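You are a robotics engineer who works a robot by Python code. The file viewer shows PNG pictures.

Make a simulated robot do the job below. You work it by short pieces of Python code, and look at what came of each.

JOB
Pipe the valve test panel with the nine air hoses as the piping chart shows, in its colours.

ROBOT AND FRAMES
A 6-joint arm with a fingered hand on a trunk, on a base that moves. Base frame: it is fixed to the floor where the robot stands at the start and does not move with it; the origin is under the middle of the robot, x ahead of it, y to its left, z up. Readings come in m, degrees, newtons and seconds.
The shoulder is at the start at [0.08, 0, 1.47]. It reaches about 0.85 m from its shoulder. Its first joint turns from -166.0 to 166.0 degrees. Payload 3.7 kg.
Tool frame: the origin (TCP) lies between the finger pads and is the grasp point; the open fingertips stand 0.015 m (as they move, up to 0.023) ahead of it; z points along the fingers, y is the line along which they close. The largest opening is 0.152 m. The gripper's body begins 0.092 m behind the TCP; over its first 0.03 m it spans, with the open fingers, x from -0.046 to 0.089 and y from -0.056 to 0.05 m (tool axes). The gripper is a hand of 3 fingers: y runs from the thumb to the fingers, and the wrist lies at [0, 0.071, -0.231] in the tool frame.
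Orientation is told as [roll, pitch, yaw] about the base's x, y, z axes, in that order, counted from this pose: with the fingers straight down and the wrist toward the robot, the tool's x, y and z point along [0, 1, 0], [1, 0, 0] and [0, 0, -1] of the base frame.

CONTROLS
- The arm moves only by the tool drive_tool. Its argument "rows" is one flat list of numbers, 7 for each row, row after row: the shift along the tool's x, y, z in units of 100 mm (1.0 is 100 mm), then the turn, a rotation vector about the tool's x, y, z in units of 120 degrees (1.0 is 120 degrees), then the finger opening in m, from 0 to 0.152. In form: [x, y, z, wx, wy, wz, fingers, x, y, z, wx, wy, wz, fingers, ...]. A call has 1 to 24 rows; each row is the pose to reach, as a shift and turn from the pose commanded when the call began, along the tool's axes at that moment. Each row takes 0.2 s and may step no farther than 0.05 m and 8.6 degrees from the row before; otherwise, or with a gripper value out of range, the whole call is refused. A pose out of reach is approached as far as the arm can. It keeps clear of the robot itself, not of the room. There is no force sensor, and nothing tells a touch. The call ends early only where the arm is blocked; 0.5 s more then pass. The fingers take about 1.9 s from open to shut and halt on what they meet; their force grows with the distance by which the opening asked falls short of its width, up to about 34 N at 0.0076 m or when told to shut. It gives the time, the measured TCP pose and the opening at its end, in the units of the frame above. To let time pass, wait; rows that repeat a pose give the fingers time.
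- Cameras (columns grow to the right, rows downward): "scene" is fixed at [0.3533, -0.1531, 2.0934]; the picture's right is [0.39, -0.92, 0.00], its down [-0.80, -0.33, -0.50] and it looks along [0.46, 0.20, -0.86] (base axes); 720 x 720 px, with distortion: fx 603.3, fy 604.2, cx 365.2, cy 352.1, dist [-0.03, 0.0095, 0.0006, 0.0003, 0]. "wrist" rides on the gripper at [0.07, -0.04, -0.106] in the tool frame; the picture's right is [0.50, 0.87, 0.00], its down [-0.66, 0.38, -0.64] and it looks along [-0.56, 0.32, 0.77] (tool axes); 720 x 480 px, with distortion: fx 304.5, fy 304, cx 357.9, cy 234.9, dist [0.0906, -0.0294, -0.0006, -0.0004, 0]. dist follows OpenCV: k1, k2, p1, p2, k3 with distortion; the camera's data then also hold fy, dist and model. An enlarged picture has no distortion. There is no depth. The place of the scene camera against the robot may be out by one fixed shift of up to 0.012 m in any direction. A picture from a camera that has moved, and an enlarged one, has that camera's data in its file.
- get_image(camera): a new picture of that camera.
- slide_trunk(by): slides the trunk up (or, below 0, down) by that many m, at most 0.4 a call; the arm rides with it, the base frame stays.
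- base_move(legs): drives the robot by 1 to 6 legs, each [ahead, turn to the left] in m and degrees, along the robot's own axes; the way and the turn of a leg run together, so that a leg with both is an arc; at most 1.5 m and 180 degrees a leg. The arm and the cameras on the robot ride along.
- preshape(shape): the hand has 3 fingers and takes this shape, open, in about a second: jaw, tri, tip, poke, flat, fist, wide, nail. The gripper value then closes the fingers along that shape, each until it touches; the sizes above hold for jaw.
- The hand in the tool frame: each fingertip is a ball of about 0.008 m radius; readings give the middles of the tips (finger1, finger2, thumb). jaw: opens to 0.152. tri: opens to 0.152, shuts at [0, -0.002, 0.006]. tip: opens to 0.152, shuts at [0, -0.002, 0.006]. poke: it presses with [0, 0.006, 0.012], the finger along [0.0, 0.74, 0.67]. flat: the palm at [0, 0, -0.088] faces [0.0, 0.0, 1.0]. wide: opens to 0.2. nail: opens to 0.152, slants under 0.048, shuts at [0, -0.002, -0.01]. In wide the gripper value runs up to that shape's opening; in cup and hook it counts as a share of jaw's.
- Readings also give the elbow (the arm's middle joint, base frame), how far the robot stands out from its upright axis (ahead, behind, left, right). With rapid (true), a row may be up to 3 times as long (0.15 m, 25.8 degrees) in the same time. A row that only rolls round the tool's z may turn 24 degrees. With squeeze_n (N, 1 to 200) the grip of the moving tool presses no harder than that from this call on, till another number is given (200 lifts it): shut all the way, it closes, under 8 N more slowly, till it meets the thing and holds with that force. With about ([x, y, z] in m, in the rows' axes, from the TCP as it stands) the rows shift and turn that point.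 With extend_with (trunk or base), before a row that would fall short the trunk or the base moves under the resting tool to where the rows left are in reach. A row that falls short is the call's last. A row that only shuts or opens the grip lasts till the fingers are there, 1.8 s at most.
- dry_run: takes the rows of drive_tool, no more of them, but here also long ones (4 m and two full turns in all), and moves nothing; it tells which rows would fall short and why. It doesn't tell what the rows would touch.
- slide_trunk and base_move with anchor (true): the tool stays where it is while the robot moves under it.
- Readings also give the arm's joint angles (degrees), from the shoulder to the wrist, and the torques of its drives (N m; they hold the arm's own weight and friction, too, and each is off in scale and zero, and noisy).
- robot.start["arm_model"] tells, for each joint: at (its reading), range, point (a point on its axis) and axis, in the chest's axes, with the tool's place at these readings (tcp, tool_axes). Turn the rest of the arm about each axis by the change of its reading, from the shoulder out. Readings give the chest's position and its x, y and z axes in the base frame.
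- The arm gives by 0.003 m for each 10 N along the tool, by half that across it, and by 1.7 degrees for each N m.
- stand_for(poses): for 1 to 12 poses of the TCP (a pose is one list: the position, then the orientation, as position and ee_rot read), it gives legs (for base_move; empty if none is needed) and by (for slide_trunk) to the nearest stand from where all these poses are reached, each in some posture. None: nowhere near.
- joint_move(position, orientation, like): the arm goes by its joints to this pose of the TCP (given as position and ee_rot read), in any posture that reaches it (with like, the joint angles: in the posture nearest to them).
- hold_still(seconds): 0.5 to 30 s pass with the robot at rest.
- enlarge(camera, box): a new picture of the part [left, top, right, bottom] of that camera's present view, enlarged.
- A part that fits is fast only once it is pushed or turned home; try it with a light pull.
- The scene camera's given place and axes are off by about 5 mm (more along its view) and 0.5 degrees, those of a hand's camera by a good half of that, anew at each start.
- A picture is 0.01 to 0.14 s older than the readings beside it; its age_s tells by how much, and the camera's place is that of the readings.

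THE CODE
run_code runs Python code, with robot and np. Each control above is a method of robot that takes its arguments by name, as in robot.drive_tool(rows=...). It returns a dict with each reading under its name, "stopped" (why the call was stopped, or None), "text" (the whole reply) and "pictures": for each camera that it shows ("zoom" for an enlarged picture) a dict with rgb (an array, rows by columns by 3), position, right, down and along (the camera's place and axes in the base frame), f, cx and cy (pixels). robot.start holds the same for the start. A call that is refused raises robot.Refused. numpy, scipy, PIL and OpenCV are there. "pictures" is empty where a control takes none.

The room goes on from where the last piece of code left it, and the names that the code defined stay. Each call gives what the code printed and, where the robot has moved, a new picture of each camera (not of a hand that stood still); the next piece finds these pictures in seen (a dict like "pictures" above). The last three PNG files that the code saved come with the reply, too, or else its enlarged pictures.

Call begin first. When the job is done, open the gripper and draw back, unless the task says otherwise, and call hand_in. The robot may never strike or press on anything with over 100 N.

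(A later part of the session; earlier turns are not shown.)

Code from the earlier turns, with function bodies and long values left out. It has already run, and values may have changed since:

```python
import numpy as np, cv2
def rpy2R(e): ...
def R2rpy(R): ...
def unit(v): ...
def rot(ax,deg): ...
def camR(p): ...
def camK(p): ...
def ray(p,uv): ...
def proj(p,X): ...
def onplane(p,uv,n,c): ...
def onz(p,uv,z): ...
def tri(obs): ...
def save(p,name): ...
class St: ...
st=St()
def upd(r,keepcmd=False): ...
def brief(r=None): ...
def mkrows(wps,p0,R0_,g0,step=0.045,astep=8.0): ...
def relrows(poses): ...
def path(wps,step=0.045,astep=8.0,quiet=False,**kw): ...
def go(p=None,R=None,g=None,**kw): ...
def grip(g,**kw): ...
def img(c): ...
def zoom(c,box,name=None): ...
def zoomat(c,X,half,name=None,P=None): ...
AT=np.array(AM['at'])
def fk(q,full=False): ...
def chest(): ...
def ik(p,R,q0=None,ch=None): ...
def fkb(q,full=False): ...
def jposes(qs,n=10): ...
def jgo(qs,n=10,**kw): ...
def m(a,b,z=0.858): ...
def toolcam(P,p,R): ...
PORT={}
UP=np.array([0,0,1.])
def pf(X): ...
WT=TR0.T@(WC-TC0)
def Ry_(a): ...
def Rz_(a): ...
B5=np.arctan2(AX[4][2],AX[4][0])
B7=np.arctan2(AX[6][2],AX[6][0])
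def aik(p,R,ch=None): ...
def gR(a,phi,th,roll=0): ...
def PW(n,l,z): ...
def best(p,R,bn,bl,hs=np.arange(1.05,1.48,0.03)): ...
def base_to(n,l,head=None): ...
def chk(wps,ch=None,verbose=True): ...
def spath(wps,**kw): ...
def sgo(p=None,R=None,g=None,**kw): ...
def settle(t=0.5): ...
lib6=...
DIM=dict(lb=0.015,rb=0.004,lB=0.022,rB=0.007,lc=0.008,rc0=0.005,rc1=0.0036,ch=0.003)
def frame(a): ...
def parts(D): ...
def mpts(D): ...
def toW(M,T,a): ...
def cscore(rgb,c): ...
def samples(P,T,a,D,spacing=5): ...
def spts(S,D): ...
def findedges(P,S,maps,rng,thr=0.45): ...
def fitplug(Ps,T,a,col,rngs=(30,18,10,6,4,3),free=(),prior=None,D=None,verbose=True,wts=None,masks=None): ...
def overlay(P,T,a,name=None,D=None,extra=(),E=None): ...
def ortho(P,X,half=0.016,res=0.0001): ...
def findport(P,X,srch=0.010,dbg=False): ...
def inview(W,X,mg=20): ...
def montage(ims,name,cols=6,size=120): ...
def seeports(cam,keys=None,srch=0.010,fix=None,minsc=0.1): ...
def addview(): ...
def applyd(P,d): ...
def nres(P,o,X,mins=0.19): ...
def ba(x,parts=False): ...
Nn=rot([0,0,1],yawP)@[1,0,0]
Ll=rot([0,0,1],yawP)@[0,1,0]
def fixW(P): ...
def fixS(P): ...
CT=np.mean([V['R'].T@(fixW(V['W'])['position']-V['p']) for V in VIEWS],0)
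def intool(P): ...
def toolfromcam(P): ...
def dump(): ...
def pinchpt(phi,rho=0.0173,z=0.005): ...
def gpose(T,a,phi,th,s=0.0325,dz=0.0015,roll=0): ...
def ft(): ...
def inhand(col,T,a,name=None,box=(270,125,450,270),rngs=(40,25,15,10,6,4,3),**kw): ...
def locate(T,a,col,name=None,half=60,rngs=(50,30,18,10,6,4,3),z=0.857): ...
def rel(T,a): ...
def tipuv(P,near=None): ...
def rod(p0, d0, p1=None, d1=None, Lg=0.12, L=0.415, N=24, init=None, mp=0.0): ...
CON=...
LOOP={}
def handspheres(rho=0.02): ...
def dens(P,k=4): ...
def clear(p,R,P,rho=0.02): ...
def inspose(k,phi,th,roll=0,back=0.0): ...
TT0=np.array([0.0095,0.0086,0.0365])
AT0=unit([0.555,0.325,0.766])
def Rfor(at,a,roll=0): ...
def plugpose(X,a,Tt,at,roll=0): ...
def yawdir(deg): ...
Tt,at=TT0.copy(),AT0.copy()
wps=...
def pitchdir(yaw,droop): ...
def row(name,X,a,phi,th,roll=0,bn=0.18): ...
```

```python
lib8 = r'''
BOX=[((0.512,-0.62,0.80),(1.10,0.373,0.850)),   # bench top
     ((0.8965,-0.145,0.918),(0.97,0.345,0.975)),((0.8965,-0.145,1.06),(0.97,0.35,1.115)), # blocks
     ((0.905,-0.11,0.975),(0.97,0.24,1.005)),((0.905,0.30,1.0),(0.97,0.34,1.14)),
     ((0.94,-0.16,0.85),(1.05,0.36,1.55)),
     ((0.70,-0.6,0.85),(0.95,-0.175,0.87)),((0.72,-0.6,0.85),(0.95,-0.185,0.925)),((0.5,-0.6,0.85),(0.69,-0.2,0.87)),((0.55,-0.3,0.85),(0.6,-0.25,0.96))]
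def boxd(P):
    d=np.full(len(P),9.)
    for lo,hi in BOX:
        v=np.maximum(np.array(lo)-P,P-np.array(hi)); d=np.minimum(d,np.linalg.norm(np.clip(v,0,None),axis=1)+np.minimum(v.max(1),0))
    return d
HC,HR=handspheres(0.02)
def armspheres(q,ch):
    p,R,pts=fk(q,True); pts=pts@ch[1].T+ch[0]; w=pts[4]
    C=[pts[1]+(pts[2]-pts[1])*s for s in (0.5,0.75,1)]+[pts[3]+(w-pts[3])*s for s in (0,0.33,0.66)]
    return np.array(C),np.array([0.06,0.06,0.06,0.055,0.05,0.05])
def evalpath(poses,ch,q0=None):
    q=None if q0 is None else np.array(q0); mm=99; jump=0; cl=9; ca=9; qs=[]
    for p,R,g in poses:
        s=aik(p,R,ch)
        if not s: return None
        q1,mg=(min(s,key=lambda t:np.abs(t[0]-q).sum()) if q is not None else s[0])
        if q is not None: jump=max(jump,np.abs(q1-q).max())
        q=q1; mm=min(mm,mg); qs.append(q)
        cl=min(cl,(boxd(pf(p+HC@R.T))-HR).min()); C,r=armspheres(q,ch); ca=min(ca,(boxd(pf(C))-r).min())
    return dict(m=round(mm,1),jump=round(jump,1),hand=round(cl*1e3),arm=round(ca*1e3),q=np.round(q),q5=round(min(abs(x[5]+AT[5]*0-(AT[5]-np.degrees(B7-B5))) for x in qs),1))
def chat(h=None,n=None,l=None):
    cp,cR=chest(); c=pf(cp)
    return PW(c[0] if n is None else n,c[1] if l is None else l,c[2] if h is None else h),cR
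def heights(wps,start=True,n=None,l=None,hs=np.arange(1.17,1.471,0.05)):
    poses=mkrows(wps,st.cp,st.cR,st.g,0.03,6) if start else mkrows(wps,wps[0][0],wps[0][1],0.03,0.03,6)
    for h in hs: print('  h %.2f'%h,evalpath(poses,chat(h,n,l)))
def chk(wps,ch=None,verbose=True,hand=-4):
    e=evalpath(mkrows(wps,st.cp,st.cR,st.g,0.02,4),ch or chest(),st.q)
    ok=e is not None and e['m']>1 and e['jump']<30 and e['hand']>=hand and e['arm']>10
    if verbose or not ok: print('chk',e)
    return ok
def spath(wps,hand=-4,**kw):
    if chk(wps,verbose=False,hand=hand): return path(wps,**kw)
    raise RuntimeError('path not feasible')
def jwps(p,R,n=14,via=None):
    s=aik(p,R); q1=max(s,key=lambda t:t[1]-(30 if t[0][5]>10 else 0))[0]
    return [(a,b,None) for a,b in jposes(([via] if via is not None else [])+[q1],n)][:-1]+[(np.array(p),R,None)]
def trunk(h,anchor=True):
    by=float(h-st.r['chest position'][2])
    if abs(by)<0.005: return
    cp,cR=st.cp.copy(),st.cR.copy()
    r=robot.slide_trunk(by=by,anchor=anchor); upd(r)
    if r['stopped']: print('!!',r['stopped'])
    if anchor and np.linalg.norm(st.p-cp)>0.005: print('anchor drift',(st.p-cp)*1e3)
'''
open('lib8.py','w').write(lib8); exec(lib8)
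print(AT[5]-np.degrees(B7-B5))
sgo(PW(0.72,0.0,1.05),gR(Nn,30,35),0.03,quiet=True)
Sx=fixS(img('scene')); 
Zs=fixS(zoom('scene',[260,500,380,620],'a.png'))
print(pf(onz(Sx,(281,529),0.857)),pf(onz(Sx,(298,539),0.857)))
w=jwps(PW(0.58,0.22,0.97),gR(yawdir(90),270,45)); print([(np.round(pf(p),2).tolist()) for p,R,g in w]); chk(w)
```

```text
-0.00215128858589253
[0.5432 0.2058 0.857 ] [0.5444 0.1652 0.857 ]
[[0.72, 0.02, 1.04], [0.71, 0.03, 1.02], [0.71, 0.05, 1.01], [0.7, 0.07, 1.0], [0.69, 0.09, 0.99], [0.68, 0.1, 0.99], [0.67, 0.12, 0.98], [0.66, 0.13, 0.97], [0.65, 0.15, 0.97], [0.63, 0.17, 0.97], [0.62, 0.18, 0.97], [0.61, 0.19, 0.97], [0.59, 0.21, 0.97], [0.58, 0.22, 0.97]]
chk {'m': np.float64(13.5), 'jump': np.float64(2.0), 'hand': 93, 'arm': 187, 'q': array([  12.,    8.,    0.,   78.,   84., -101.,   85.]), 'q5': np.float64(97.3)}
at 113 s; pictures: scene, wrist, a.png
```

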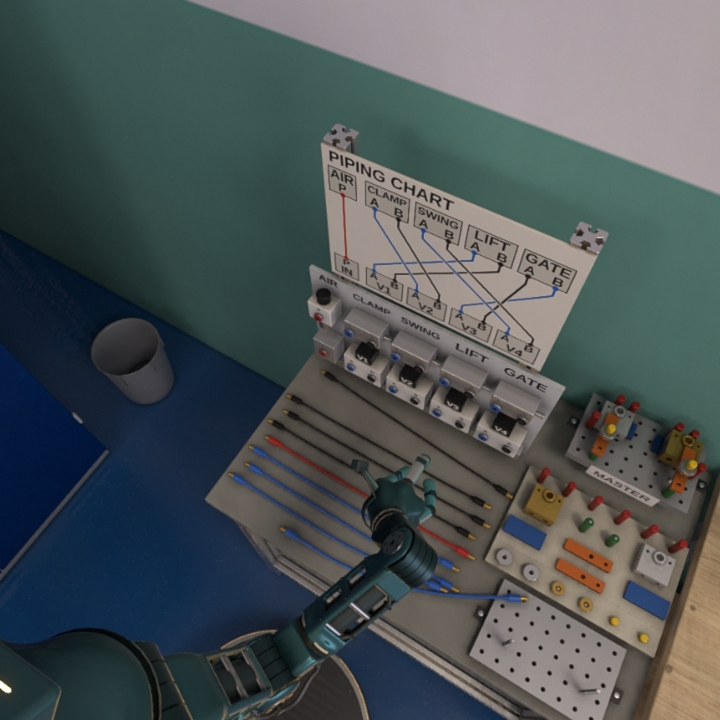

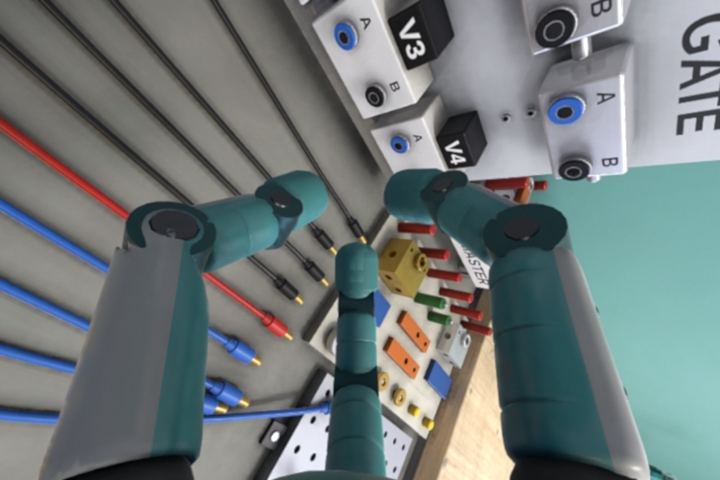

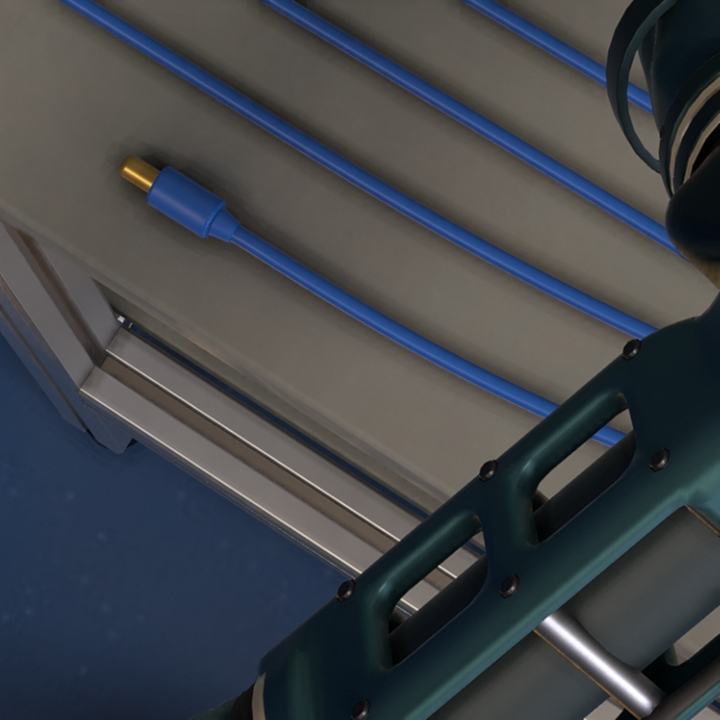

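```python
def sceneplug(T,a,col,name=None,z=0.857):
    Z=fixS(zoomat('scene',T-a*0.02,60,P=fixS(img('scene'))))
    T,a,D=fitplug([Z],T,a,col,rngs=(60,40,25,15,8,5),prior=lambda T,a:[(T[2]-z)*1e4,a[2]*300]); print('scene plug',pf(T),pf(a))
    if name: overlay(Z,T,a,name)
    return T,a
Tp,ap=sceneplug(onz(Zs,(122,163),0.857),Ll,'blue')
p,R=gpose(Tp,ap,270,45,s=0.034,dz=0.0045)
spath(w+[(p+UP*0.025,R,None)]); settle()
Tp,ap=locate(Tp,ap,'blue','a.png')
```

```text
fit n [(63, 63)] med res 0.36 {}
scene plug [0.5452 0.21   0.857 ] [-0.0054  1.     -0.0001]
t 117.1 p [0.5647 0.1035 0.8968] rpy [0.2, 45.5, -97.5] w 0.0299 q [19.9, 9.6, 0.0, 58.2, 77.6, -107.0, 64.9] stop None
  err [-0.3954  3.3662  0.6471] mm 0.54 deg
fit n [(101, 163)] med res 0.43 {}
plug [0.5471 0.2082 0.8568] [-0.009   0.9999 -0.0115]
at 118 s; pictures: scene, wrist, a.png
```

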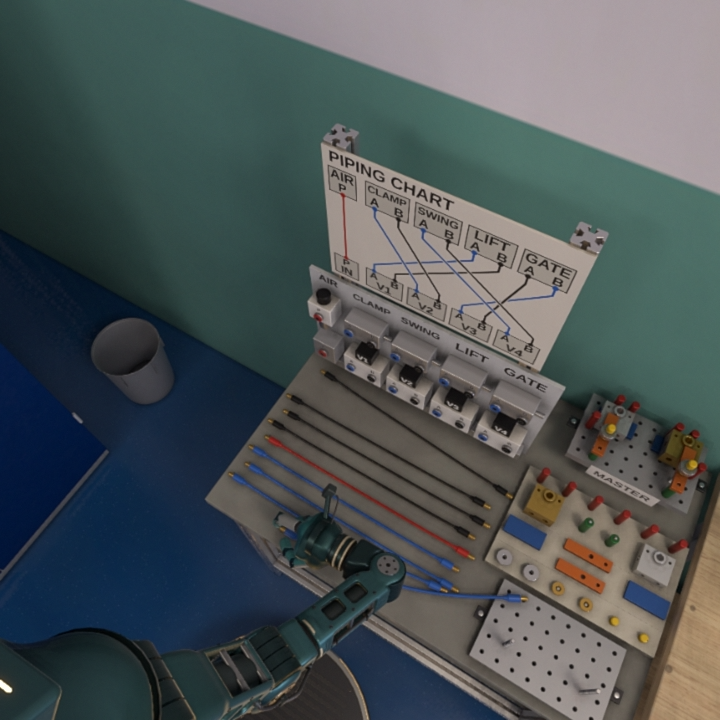

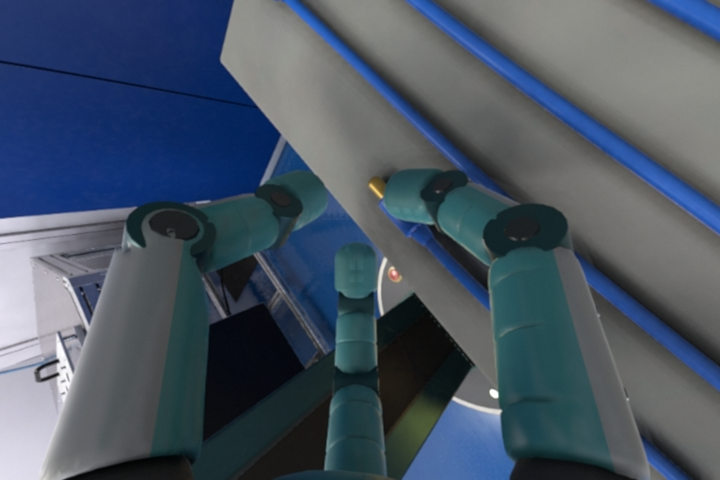

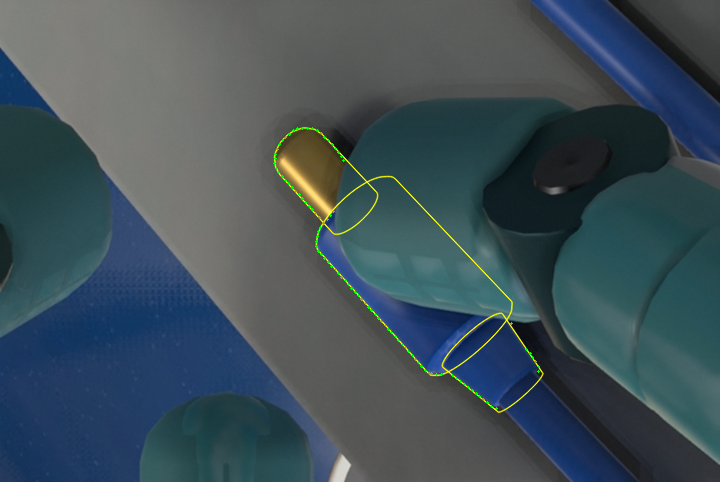

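```python
def meas():
    W=fixW(img('wrist')); p,R=toolfromcam(W); return 0.5*(p+st.p),R
def goacc(p,R=None,tol=0.0012,it=2,step=0.02,gain=0.8,**kw):
    R=st.cR if R is None else R
    sgo(p,R,quiet=True,step=step,**kw)
    for i in range(it):
        e=p-meas()[0]
        if np.linalg.norm(e)<tol: break
        go(st.cp+e*gain,quiet=True)
    return p-meas()[0]
def lightgrasp(Tp,ap,phi,col,th=45,s=0.034):
    p,R=gpose(Tp,ap,phi,th,s=s,dz=0.005)
    e=goacc(p+UP*0.008,R,hand=-12); off=st.cp-(p+UP*0.008)
    go(p+off,R,step=0.004,quiet=True); print('down',ft(),(st.p-p)*1e3)
    path([(p+off-UP*0.002,R,0.0),(p+off-UP*0.0045,R,0.0),(p+off-UP*0.0045,R,0.0)],quiet=True,squeeze_n=5); settle(); print('shut',ft(),(st.p-p)*1e3)
    return p+off
pg=lightgrasp(Tp,ap,270,'blue')
go(pg+UP*0.005,step=0.003,quiet=True); print(ft())
Z=zoom('wrist',[270,125,450,270],'a.png')
D_=0.452-pf(Tp)[1]
sgo(st.cp+Ll*D_+Nn*0.003,step=0.012,hand=-12); print(ft())
Z=zoom('wrist',[270,125,450,270],'b.png')
```

```text
down ('rho', array([22. , 23.8, 22.7]), 'z', array([6.5, 6.7, 5.6]), 'w', 0.03, 'h', array([ 8.6,  7.3, 32.9])) [ 0.8165 -1.9788 -0.7451]
shut ('rho', array([13.6, 15.6,  7.1]), 'z', array([5.8, 7.1, 6.1]), 'w', 0.0066, 'h', array([ 8.8,  6.4, 18.4])) [ 0.5165 -1.8788 -3.7451]
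('rho', array([13.6, 14.9,  5.3]), 'z', array([5.8, 5.4, 5.2]), 'w', 0.0066, 'h', array([17.4, 16.7, 26.5]))
t 127.4 p [0.6013 0.3356 0.8769] rpy [0.0, 45.0, -97.6] w 0.0064 q [-22.9, 14.7, 0.0, 45.5, 96.9, -68.4, 59.9] stop None
  err [-1.875  -1.4229  0.7234] mm 0.03 deg
('rho', array([13.6, 14.9,  5.3]), 'z', array([5.8, 5.4, 5.2]), 'w', 0.0064, 'h', array([17.9, 17.2, 27. ]))
at 127 s; pictures: scene, wrist, a.png, b.png
```

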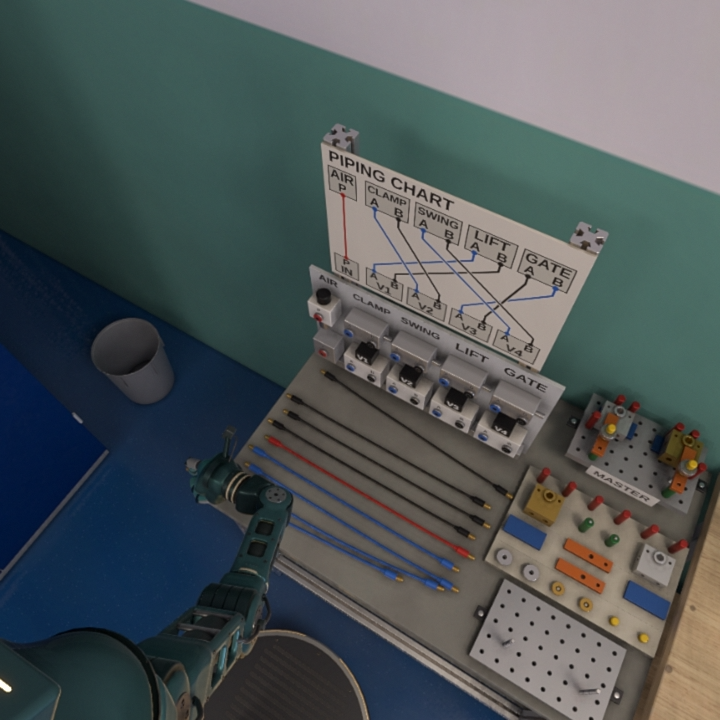

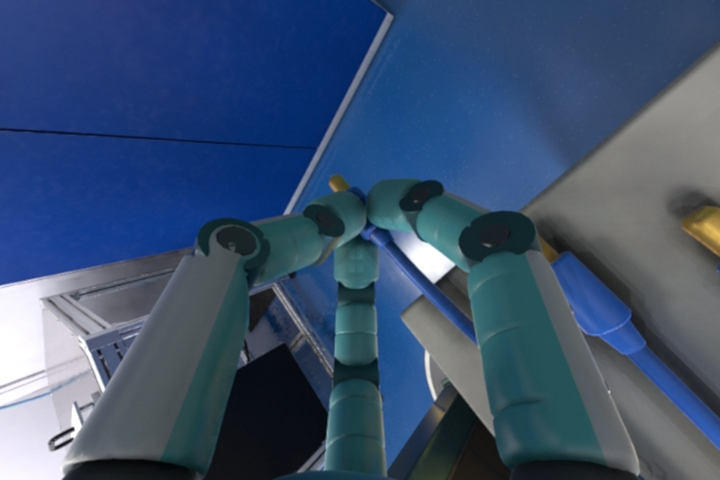

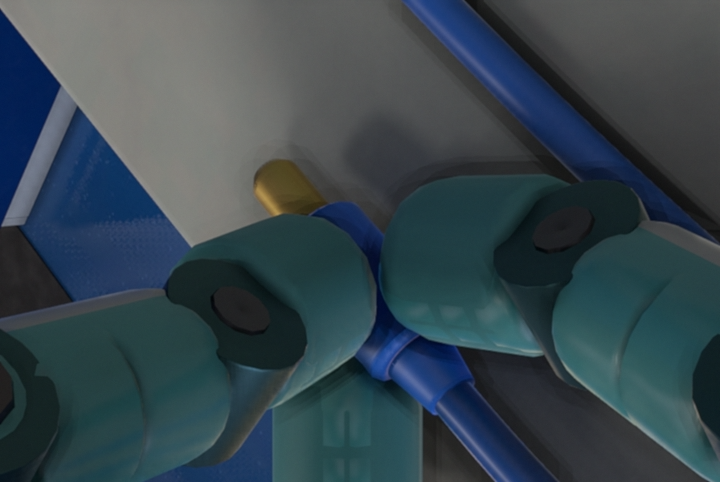

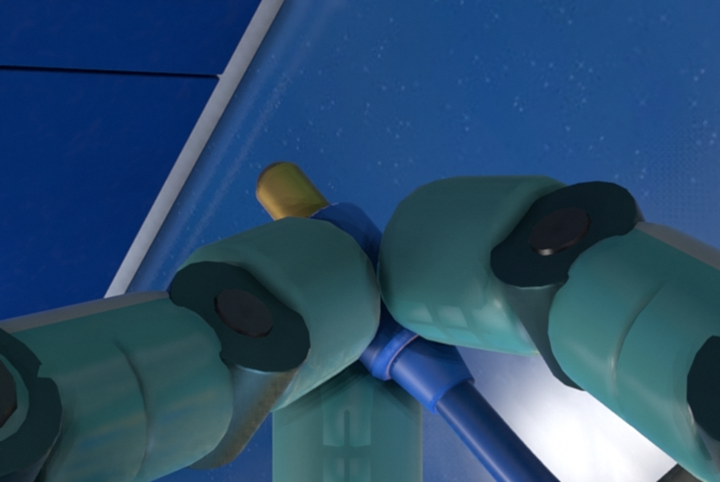

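```python
go(st.cp-UP*0.013,step=0.005,quiet=True); grip(0.03,quiet=True); settle(1.0); print(ft())
Z=zoom('wrist',[270,125,480,290],'a.png')
sgo(st.cp+UP*0.015,quiet=True,hand=-12); settle(1.0)
Tp,ap=locate(PW(0.55,0.448,0.845),pitchdir(90,12),'blue','b.png',z=None)
Zs=zoomat('scene',Tp,60,'c.png')
```

```text
('rho', array([23.1, 23.9, 22.1]), 'z', array([5.5, 6.1, 6.6]), 'w', 0.0303, 'h', array([ 1.1, -0.5, 23.5]))
fit n [(0, 12061733)] med res 0.00 {}
plug [0.6216 0.4    0.9892] [0.2492 0.9317 0.2641]
at 132 s; pictures: scene, wrist, a.png, b.png, c.png
```

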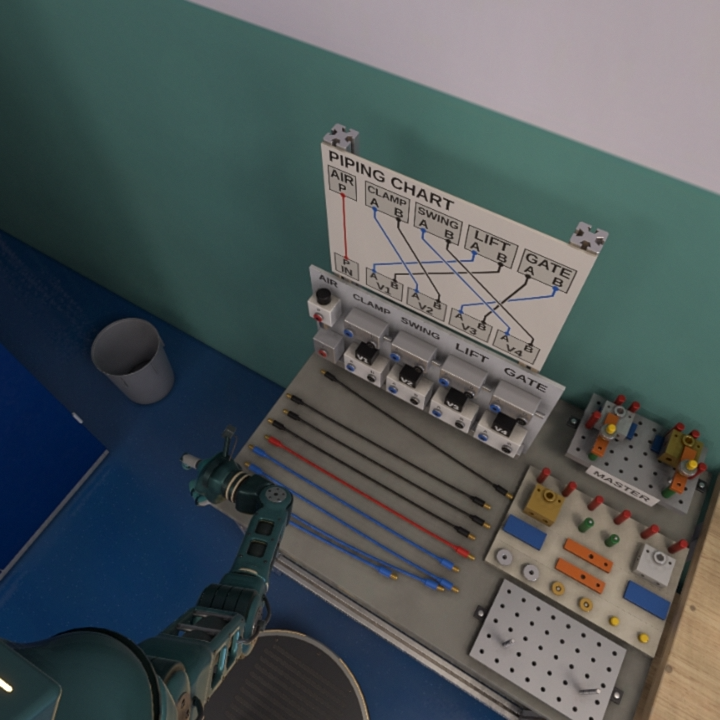

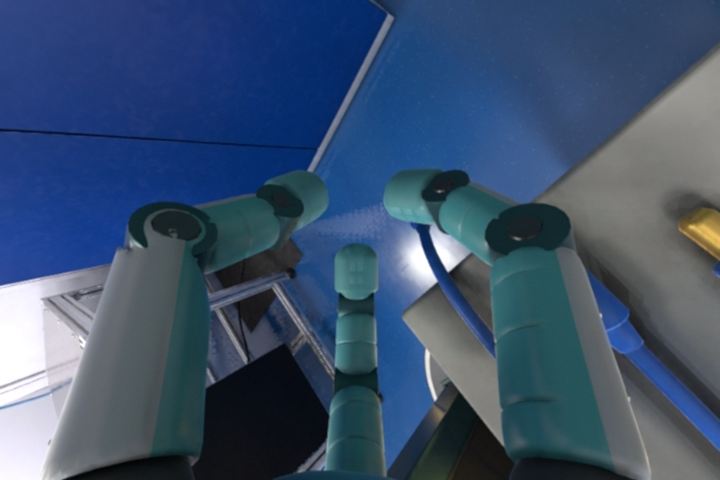

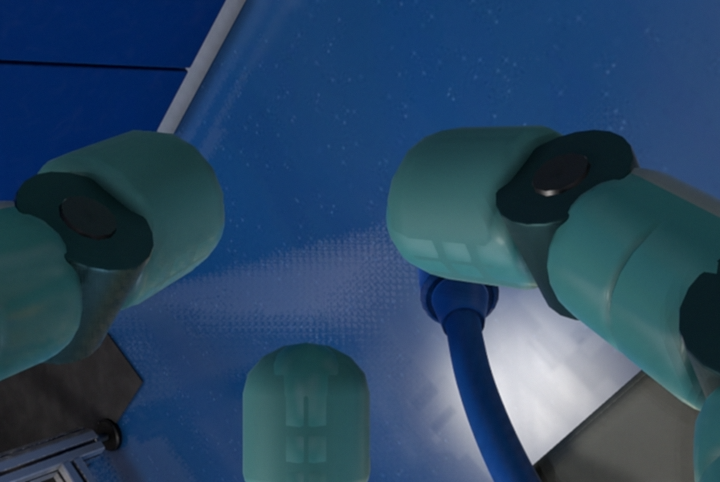

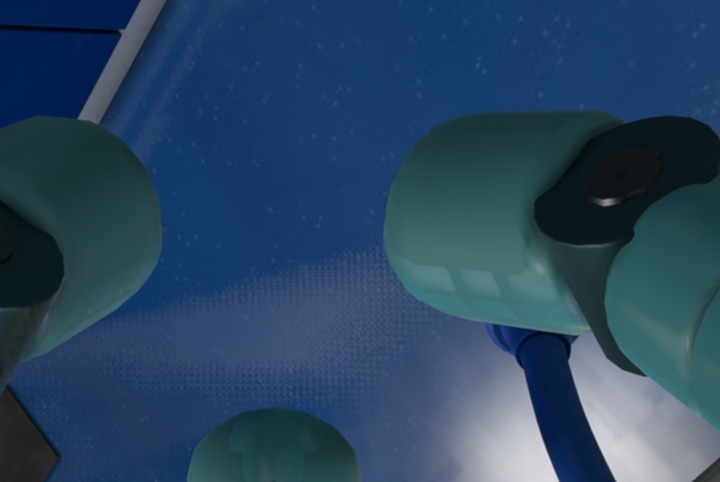

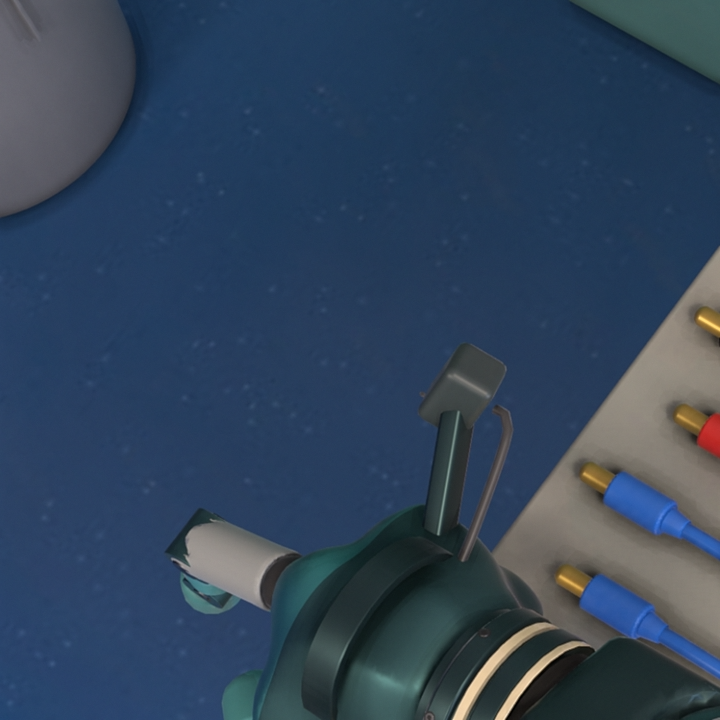

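```python
lib6=lib6.replace("        a0,u,v=frame(a)\n","        if sum(len(d[1]) for d in dat)<10: print('fit lost'); break\n        a0,u,v=frame(a)\n").replace("r.append(x*0.05)","r.append(x*max(0.05,rg*0.03))")
open('lib6.py','w').write(lib6); exec(lib6); DIM.update(lb=0.0145,lB=0.024,lc=0.009,rb=0.004,rc0=0.0051,rc1=0.0037)
R2=gR(pitchdir(90,10),270,45)
sgo(st.cp+UP*0.01+Nn*0.06+Ll*0.015,R2,0.08,quiet=True); settle(1.0)
W=fixW(img('wrist')); Zw=fixW(zoomat('wrist',PW(0.55,0.42,0.82),70,'a.png',P=W))
Zs=fixS(zoomat('scene',PW(0.55,0.42,0.82),60,'b.png'))
```

```text
at 134 s; pictures: scene, wrist, a.png, b.png
```

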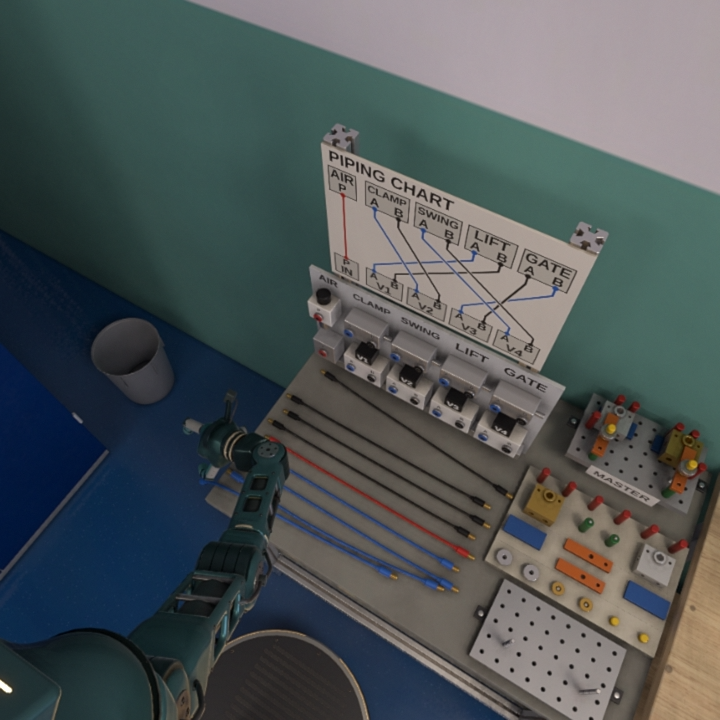

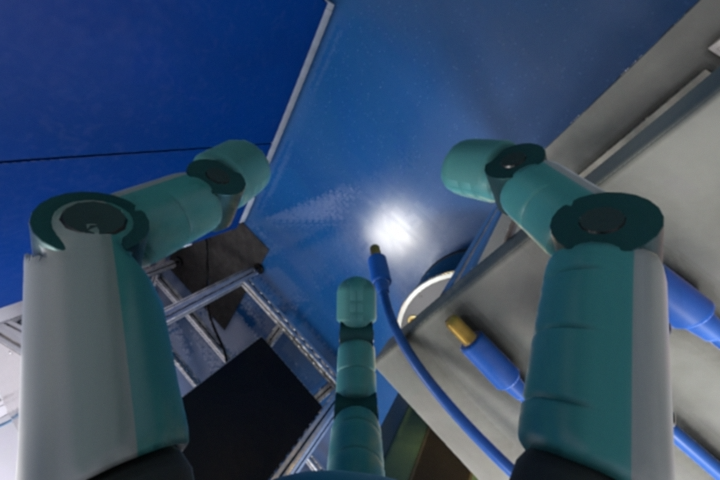

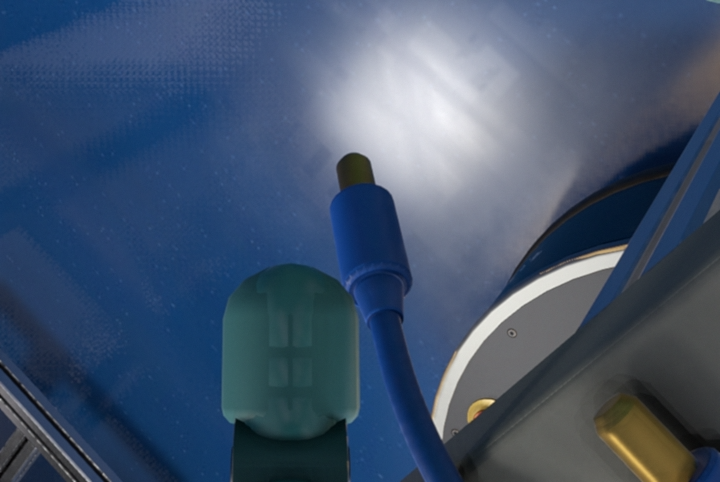

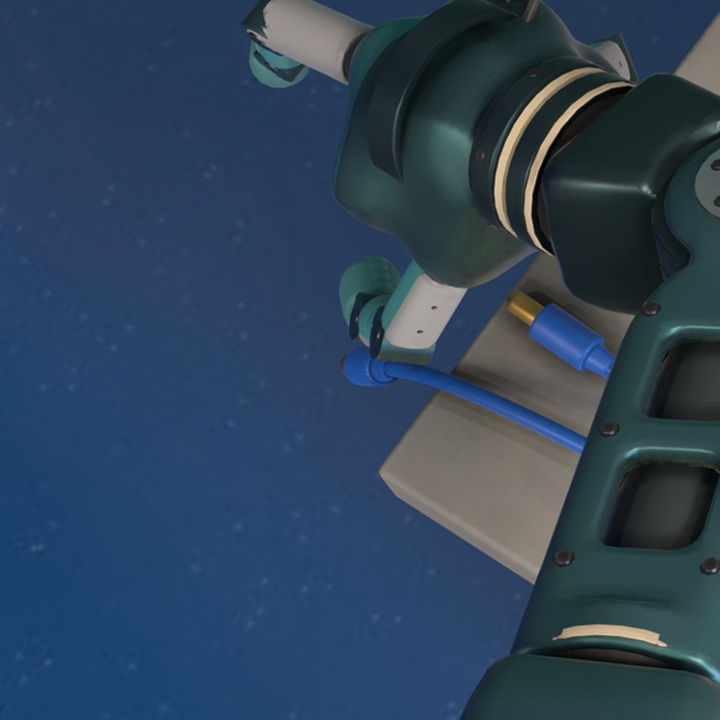

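```python
C,e=tri([(Zw,(386,320)),(Zs,(392,371))]); print(pf(C),e)
o,d=ray(Zw,(353,157)); ts=np.linspace(0.1,0.35,2000); Xs=o+d*ts[:,None]; dd=np.abs(np.linalg.norm(Xs-C,axis=1)-0.046)+(ts<np.linalg.norm(C-o))*9; T=Xs[np.argmin(dd)]; a=unit(T-C); print(pf(T),pf(a))
ims=[overlay(Zw,T,a)[100:400,220:520],overlay(Zs,T,a)[220:520,220:520]]; save(np.hstack(ims),'a.png')
Tp,ap=T,a
def airpose(T,a,phi,th,s=0.029,roll=0,updir=None,rho=0.0137):
    # centre of the fingertip triangle on the plug axis, s behind the tip
    R=gR(a,phi,th,roll); return T-a*s-R@np.array([0,0,0.0055]),R
for th in (20,30,40):
    p,R=airpose(Tp,ap,270,th); print(th,R2rpy(R)); heights([(p-R[:,2]*0.05+UP*0.01,R,None),(p,R,None)],start=False,hs=[1.3,1.4,1.47])
```

```text
[0.5473 0.4064 0.8291] [0.0003 0.0003]
[0.5467 0.4363 0.7942] [-0.0138  0.651  -0.759 ]
20 [  0.      20.6267 -96.8664]
  h 1.30 {'m': np.float64(32.1), 'jump': np.float64(5.9), 'hand': -4, 'arm': 91, 'q': array([-32.,  11.,   0.,  96.,  51., -73., 121.]), 'q5': np.float64(73.3)}
  h 1.40 {'m': np.float64(45.0), 'jump': np.float64(8.6), 'hand': -4, 'arm': 119, 'q': array([-32.,  11.,   0.,  73.,  59., -61., 101.]), 'q5': np.float64(60.6)}
  h 1.47 {'m': np.float64(45.0), 'jump': np.float64(13.9), 'hand': -4, 'arm': 138, 'q': array([-32.,  18.,   0.,  47.,  71., -52.,  79.]), 'q5': np.float64(52.2)}
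30 [  0.      10.6267 -96.8664]
  h 1.30 {'m': np.float64(26.7), 'jump': np.float64(5.3), 'hand': 5, 'arm': 103, 'q': array([-37.,  15.,   0.,  95.,  40., -78., 129.]), 'q5': np.float64(78.1)}
  h 1.40 {'m': np.float64(42.3), 'jump': np.float64(8.0), 'hand': 5, 'arm': 137, 'q': array([-37.,  14.,   0.,  74.,  45., -62., 113.]), 'q5': np.float64(62.1)}
  h 1.47 {'m': np.float64(48.2), 'jump': np.float64(12.5), 'hand': 5, 'arm': 156, 'q': array([-37.,  19.,   0.,  50.,  55., -50.,  96.]), 'q5': np.float64(50.0)}
40 [  0.       0.6267 -96.8664]
  h 1.30 {'m': np.float64(21.5), 'jump': np.float64(5.2), 'hand': 11, 'arm': 108, 'q': array([-41.,  19.,   0.,  92.,  30., -83., 134.]), 'q5': np.float64(83.3)}
  h 1.40 {'m': np.float64(38.7), 'jump': np.float64(7.3), 'hand': 11, 'arm': 152, 'q': array([-41.,  19.,   0.,  71.,  33., -65., 122.]), 'q5': np.float64(65.0)}
  h 1.47 {'m': np.float64(45.4), 'jump': np.float64(12.0), 'hand': 11, 'arm': 171, 'q': array([-41.,  23.,   0.,  47.,  41., -50., 109.]), 'q5': np.float64(49.8)}
at 134 s; pictures: a.png
```

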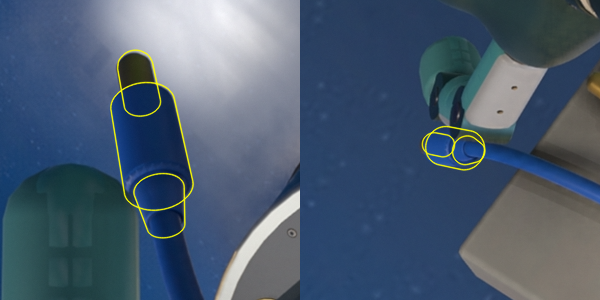

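```python
p,R=airpose(Tp,ap,270,32,s=0.031)
spath([(st.cp+UP*0.01,None,0.036),(p-R[:,2]*0.075,R,None),(p-R[:,2]*0.03,R,None)],quiet=True,step=0.02)
e=goacc(p,R,step=0.008,hand=-3); settle(); print(e*1e3,ft())
Z=fixW(zoom('wrist',[270,125,450,270])); overlay(Z,Tp,ap,'a.png'); rel(st.R.T@(Tp-st.p),st.R.T@ap)
```

```text
[-0.1411 -2.8375 -0.2596] ('rho', array([25.7, 26.6, 26. ]), 'z', array([7.1, 6.4, 6.6]), 'w', 0.036, 'h', array([-35.5, -35. , -29.4]))
s 34.5 up -9.2 left -22.4 d 24.2 | s 35.5 up -9.5 left 23.1 d 25.0 | s 14.4 up 23.6 left 0.8 d 23.7
at 139 s; pictures: scene, wrist, a.png
```

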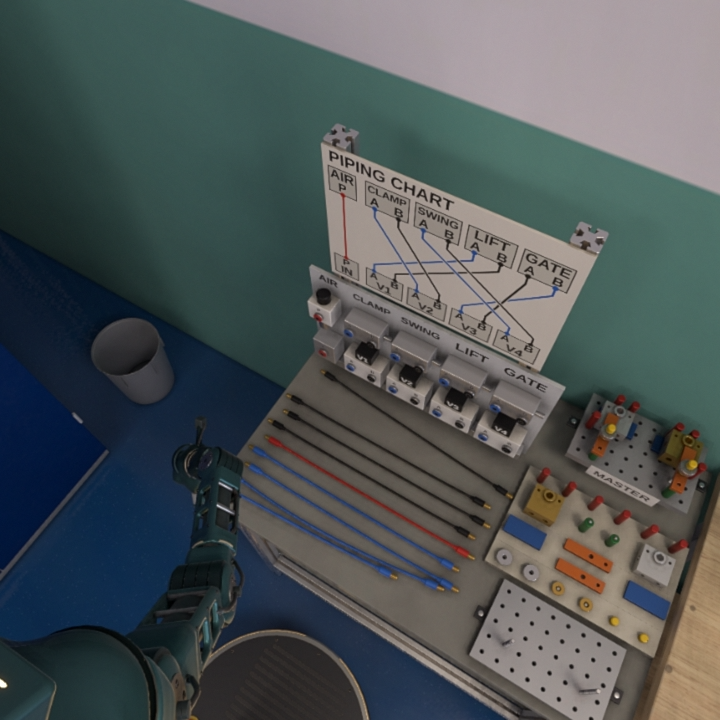

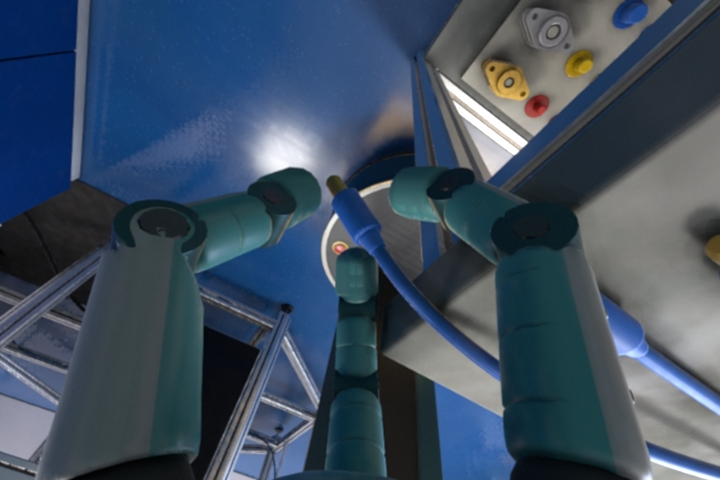

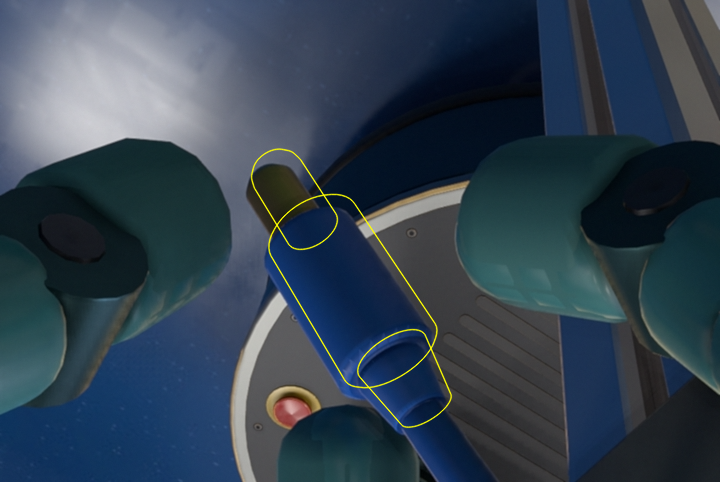

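```python
go(st.cp-ap*0.0045,quiet=True); settle(); print((st.p-p)*1e3)
Z=zoom('wrist',[270,125,450,270],'a.png')
grip(0.0,squeeze_n=10,quiet=True); settle(1.0); print(ft())
Z=zoom('wrist',[270,125,450,270],'b.png')
R2=gR(pitchdir(90,10),270,30)
sgo(PW(0.55,0.40,0.91),R2,step=0.015,quiet=True); settle(); print(ft())
Z=zoom('wrist',[270,125,450,270],'c.png')
```

```text
[0.6907 0.4768 4.8944]
('rho', array([ 8.6, 18.6,  9. ]), 'z', array([5.2, 7.6, 5. ]), 'w', 0.0077, 'h', array([-27.1, -30.2, -24.9]))
('rho', array([ 8.6, 18.6,  9.1]), 'z', array([5.2, 7.6, 4.3]), 'w', 0.009, 'h', array([53.8, 48.8, 64.9]))
at 145 s; pictures: scene, wrist, a.png, b.png, c.png
```

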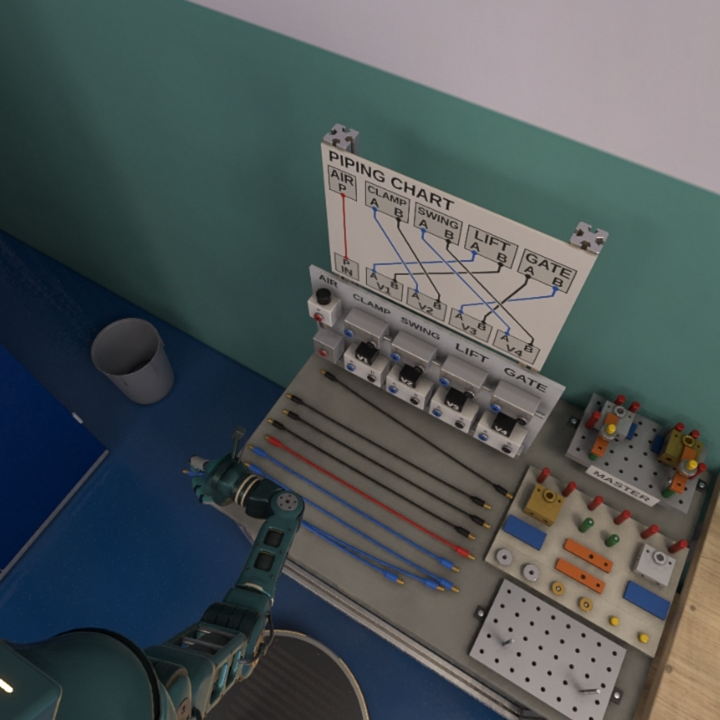

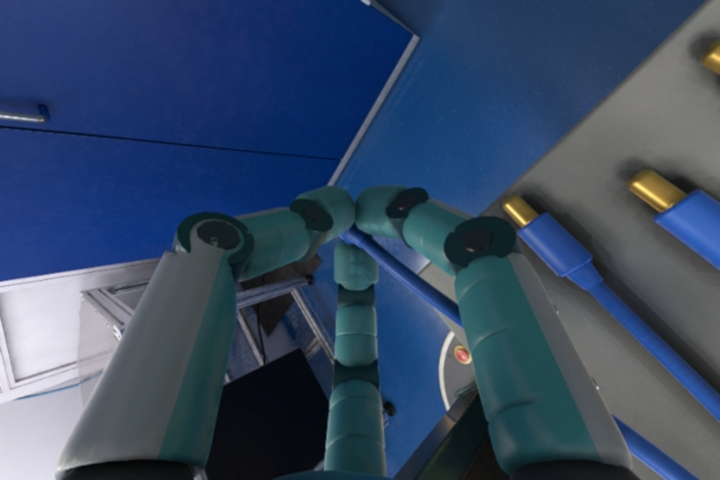

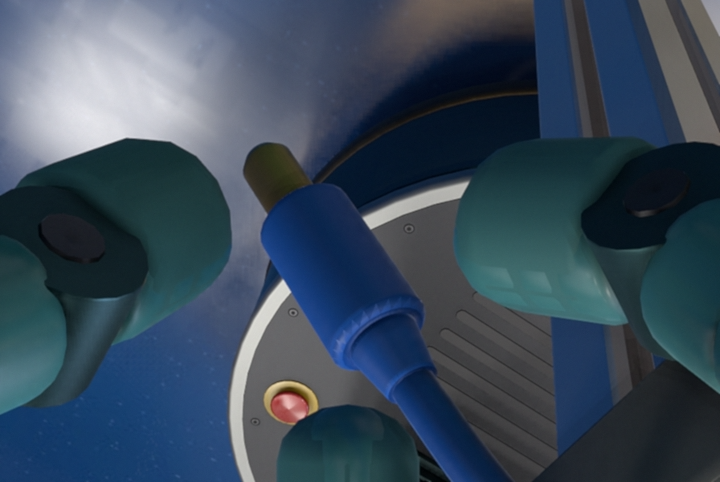

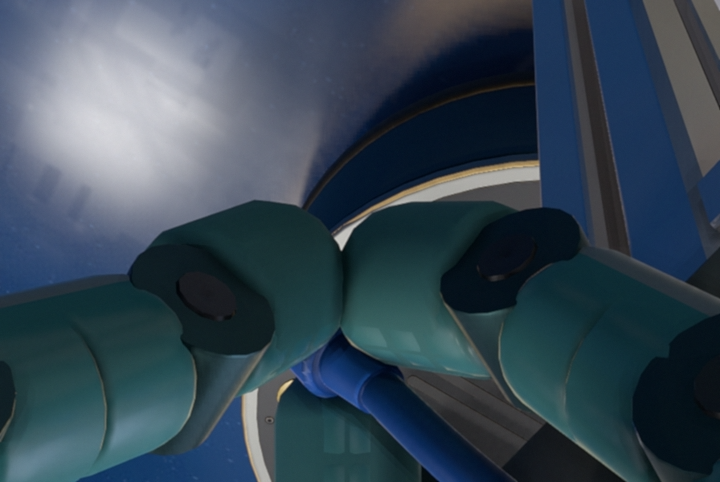

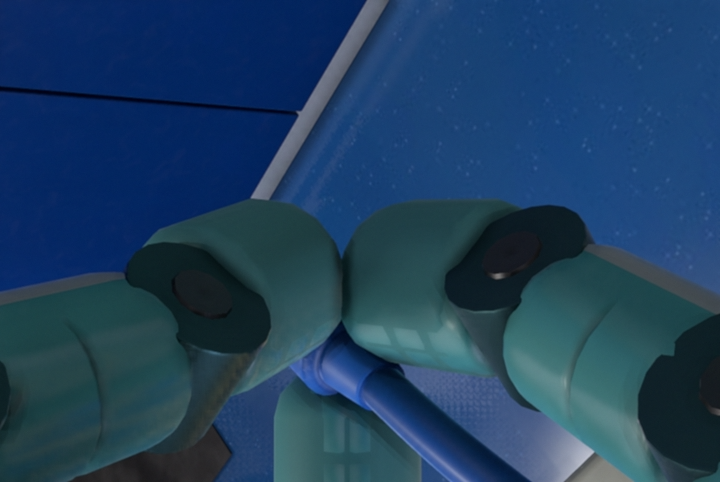

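```python
Zs=fixS(zoomat('scene',st.p,60,'a.png',P=fixS(img('scene')))); Zw=fixW(Z); print(tipuv(Zs)); print(st.r['fingertips'])
```

```text
[(array([654.8, 225.7]), np.int32(721)), (array([631.3, 327.7]), np.int32(726)), (array([262. , 371.4]), np.int32(538)), (array([603.5, 463.8]), np.int32(2146)), (array([640.7, 479.2]), np.int32(1807)), (array([530.6, 550.2]), np.int32(104)), (array([701.3, 654.5]), np.int32(118))]
[[0.0073, 0.0046, 0.0052], [-0.0162, 0.0092, 0.0076], [0.0009, -0.0091, 0.0043]]
at 145 s; pictures: a.png
```

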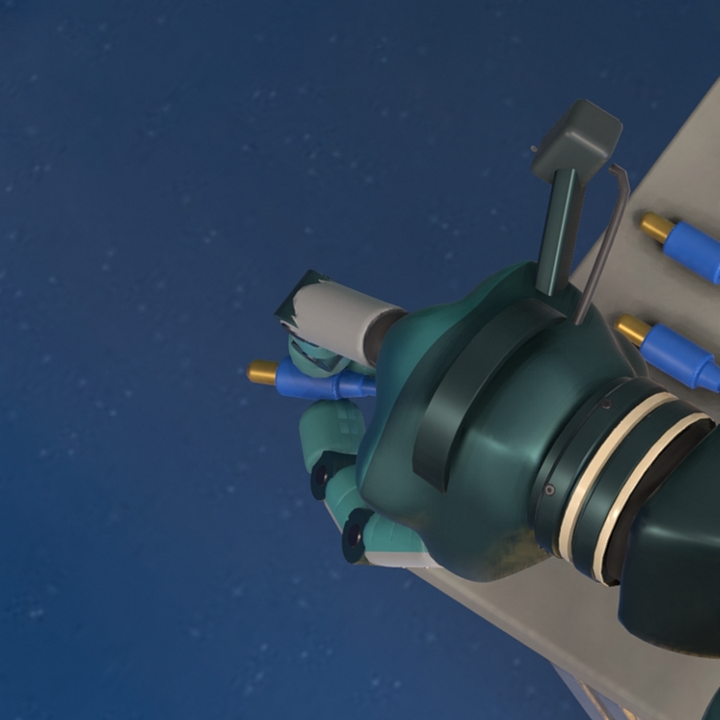

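```python
def sview(Tt,half=60):
    W=fixW(img('wrist')); p,R=toolfromcam(W); p=0.5*(p+st.p)
    Z=fixS(zoomat('scene',p+R@Tt,half,P=fixS(img('scene')))); return toolcam(Z,p,R)
def crop(im,uv,h=120):
    im=np.pad(im,((h,h),(h,h),(0,0))); u,v=int(uv[0])+h,int(uv[1])+h; return im[v-h:v+h,u-h:u+h]
p_,R_=toolfromcam(Zw); SV=[toolcam(Zs,0.5*(p_+st.p),R_)]; WV=intool(Z)
C,e=tri([(SV[0],(360,385)),(WV,(377,391))]); print(C,e)
o,d=ray(SV[0],(247,370)); ts=np.linspace(1.1,1.5,4000); Xs=o+d*ts[:,None]; dd=np.abs(np.linalg.norm(Xs-C,axis=1)-0.047)+(ts<np.linalg.norm(C-o))*9; Tt=Xs[np.argmin(dd)]; at=unit(Tt-C); print(Tt,at); rel(Tt,at)
for X,yw,rl in [(PW(0.62,0.33,1.0),65,0),(PW(0.72,0.2,1.03),25,0)]:
    p,R=plugpose(X,yawdir(yw),Tt,at,rl); sgo(p,R,step=0.02,astep=5,quiet=True); settle(); print(ft()); SV.append(sview(Tt))
save(np.hstack([crop(overlay(V,Tt,at),proj(V,Tt-at*0.015)) for V in SV]),'a.png')
```

```text
[-0.0051  0.0065 -0.0012] [0.0013 0.0013]
[-0.0189 -0.0126  0.0394] [-0.2946 -0.4056  0.8653]
s 44.3 up -2.1 left -13.7 d 13.8 | s 37.2 up -5.5 left 9.1 d 10.6 | s 37.7 up 11.0 left -10.1 d 14.9
('rho', array([ 8.6, 18.6,  9.1]), 'z', array([5.2, 7.6, 4.3]), 'w', 0.0085, 'h', array([142.3, 149.8, 155.6]))
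chk {'m': np.float64(13.6), 'jump': np.float64(300.5), 'hand': 122, 'arm': 198, 'q': array([ -10.,  -13.,    0.,  104., -114.,   -8.,  -35.]), 'q5': np.float64(4.6)}
Traceback (most recent call last):
  File "code41", line 11, in <module>
    p,R=plugpose(X,yawdir(yw),Tt,at,rl); sgo(p,R,step=0.02,astep=5,quiet=True); settle(); print(ft()); SV.append(sview(Tt))
                                         ~~~^^^^^^^^^^^^^^^^^^^^^^^^^^^^^^^^^^
RuntimeError: path not feasible
at 149 s; pictures: scene, wrist, 431_zoom.png
```

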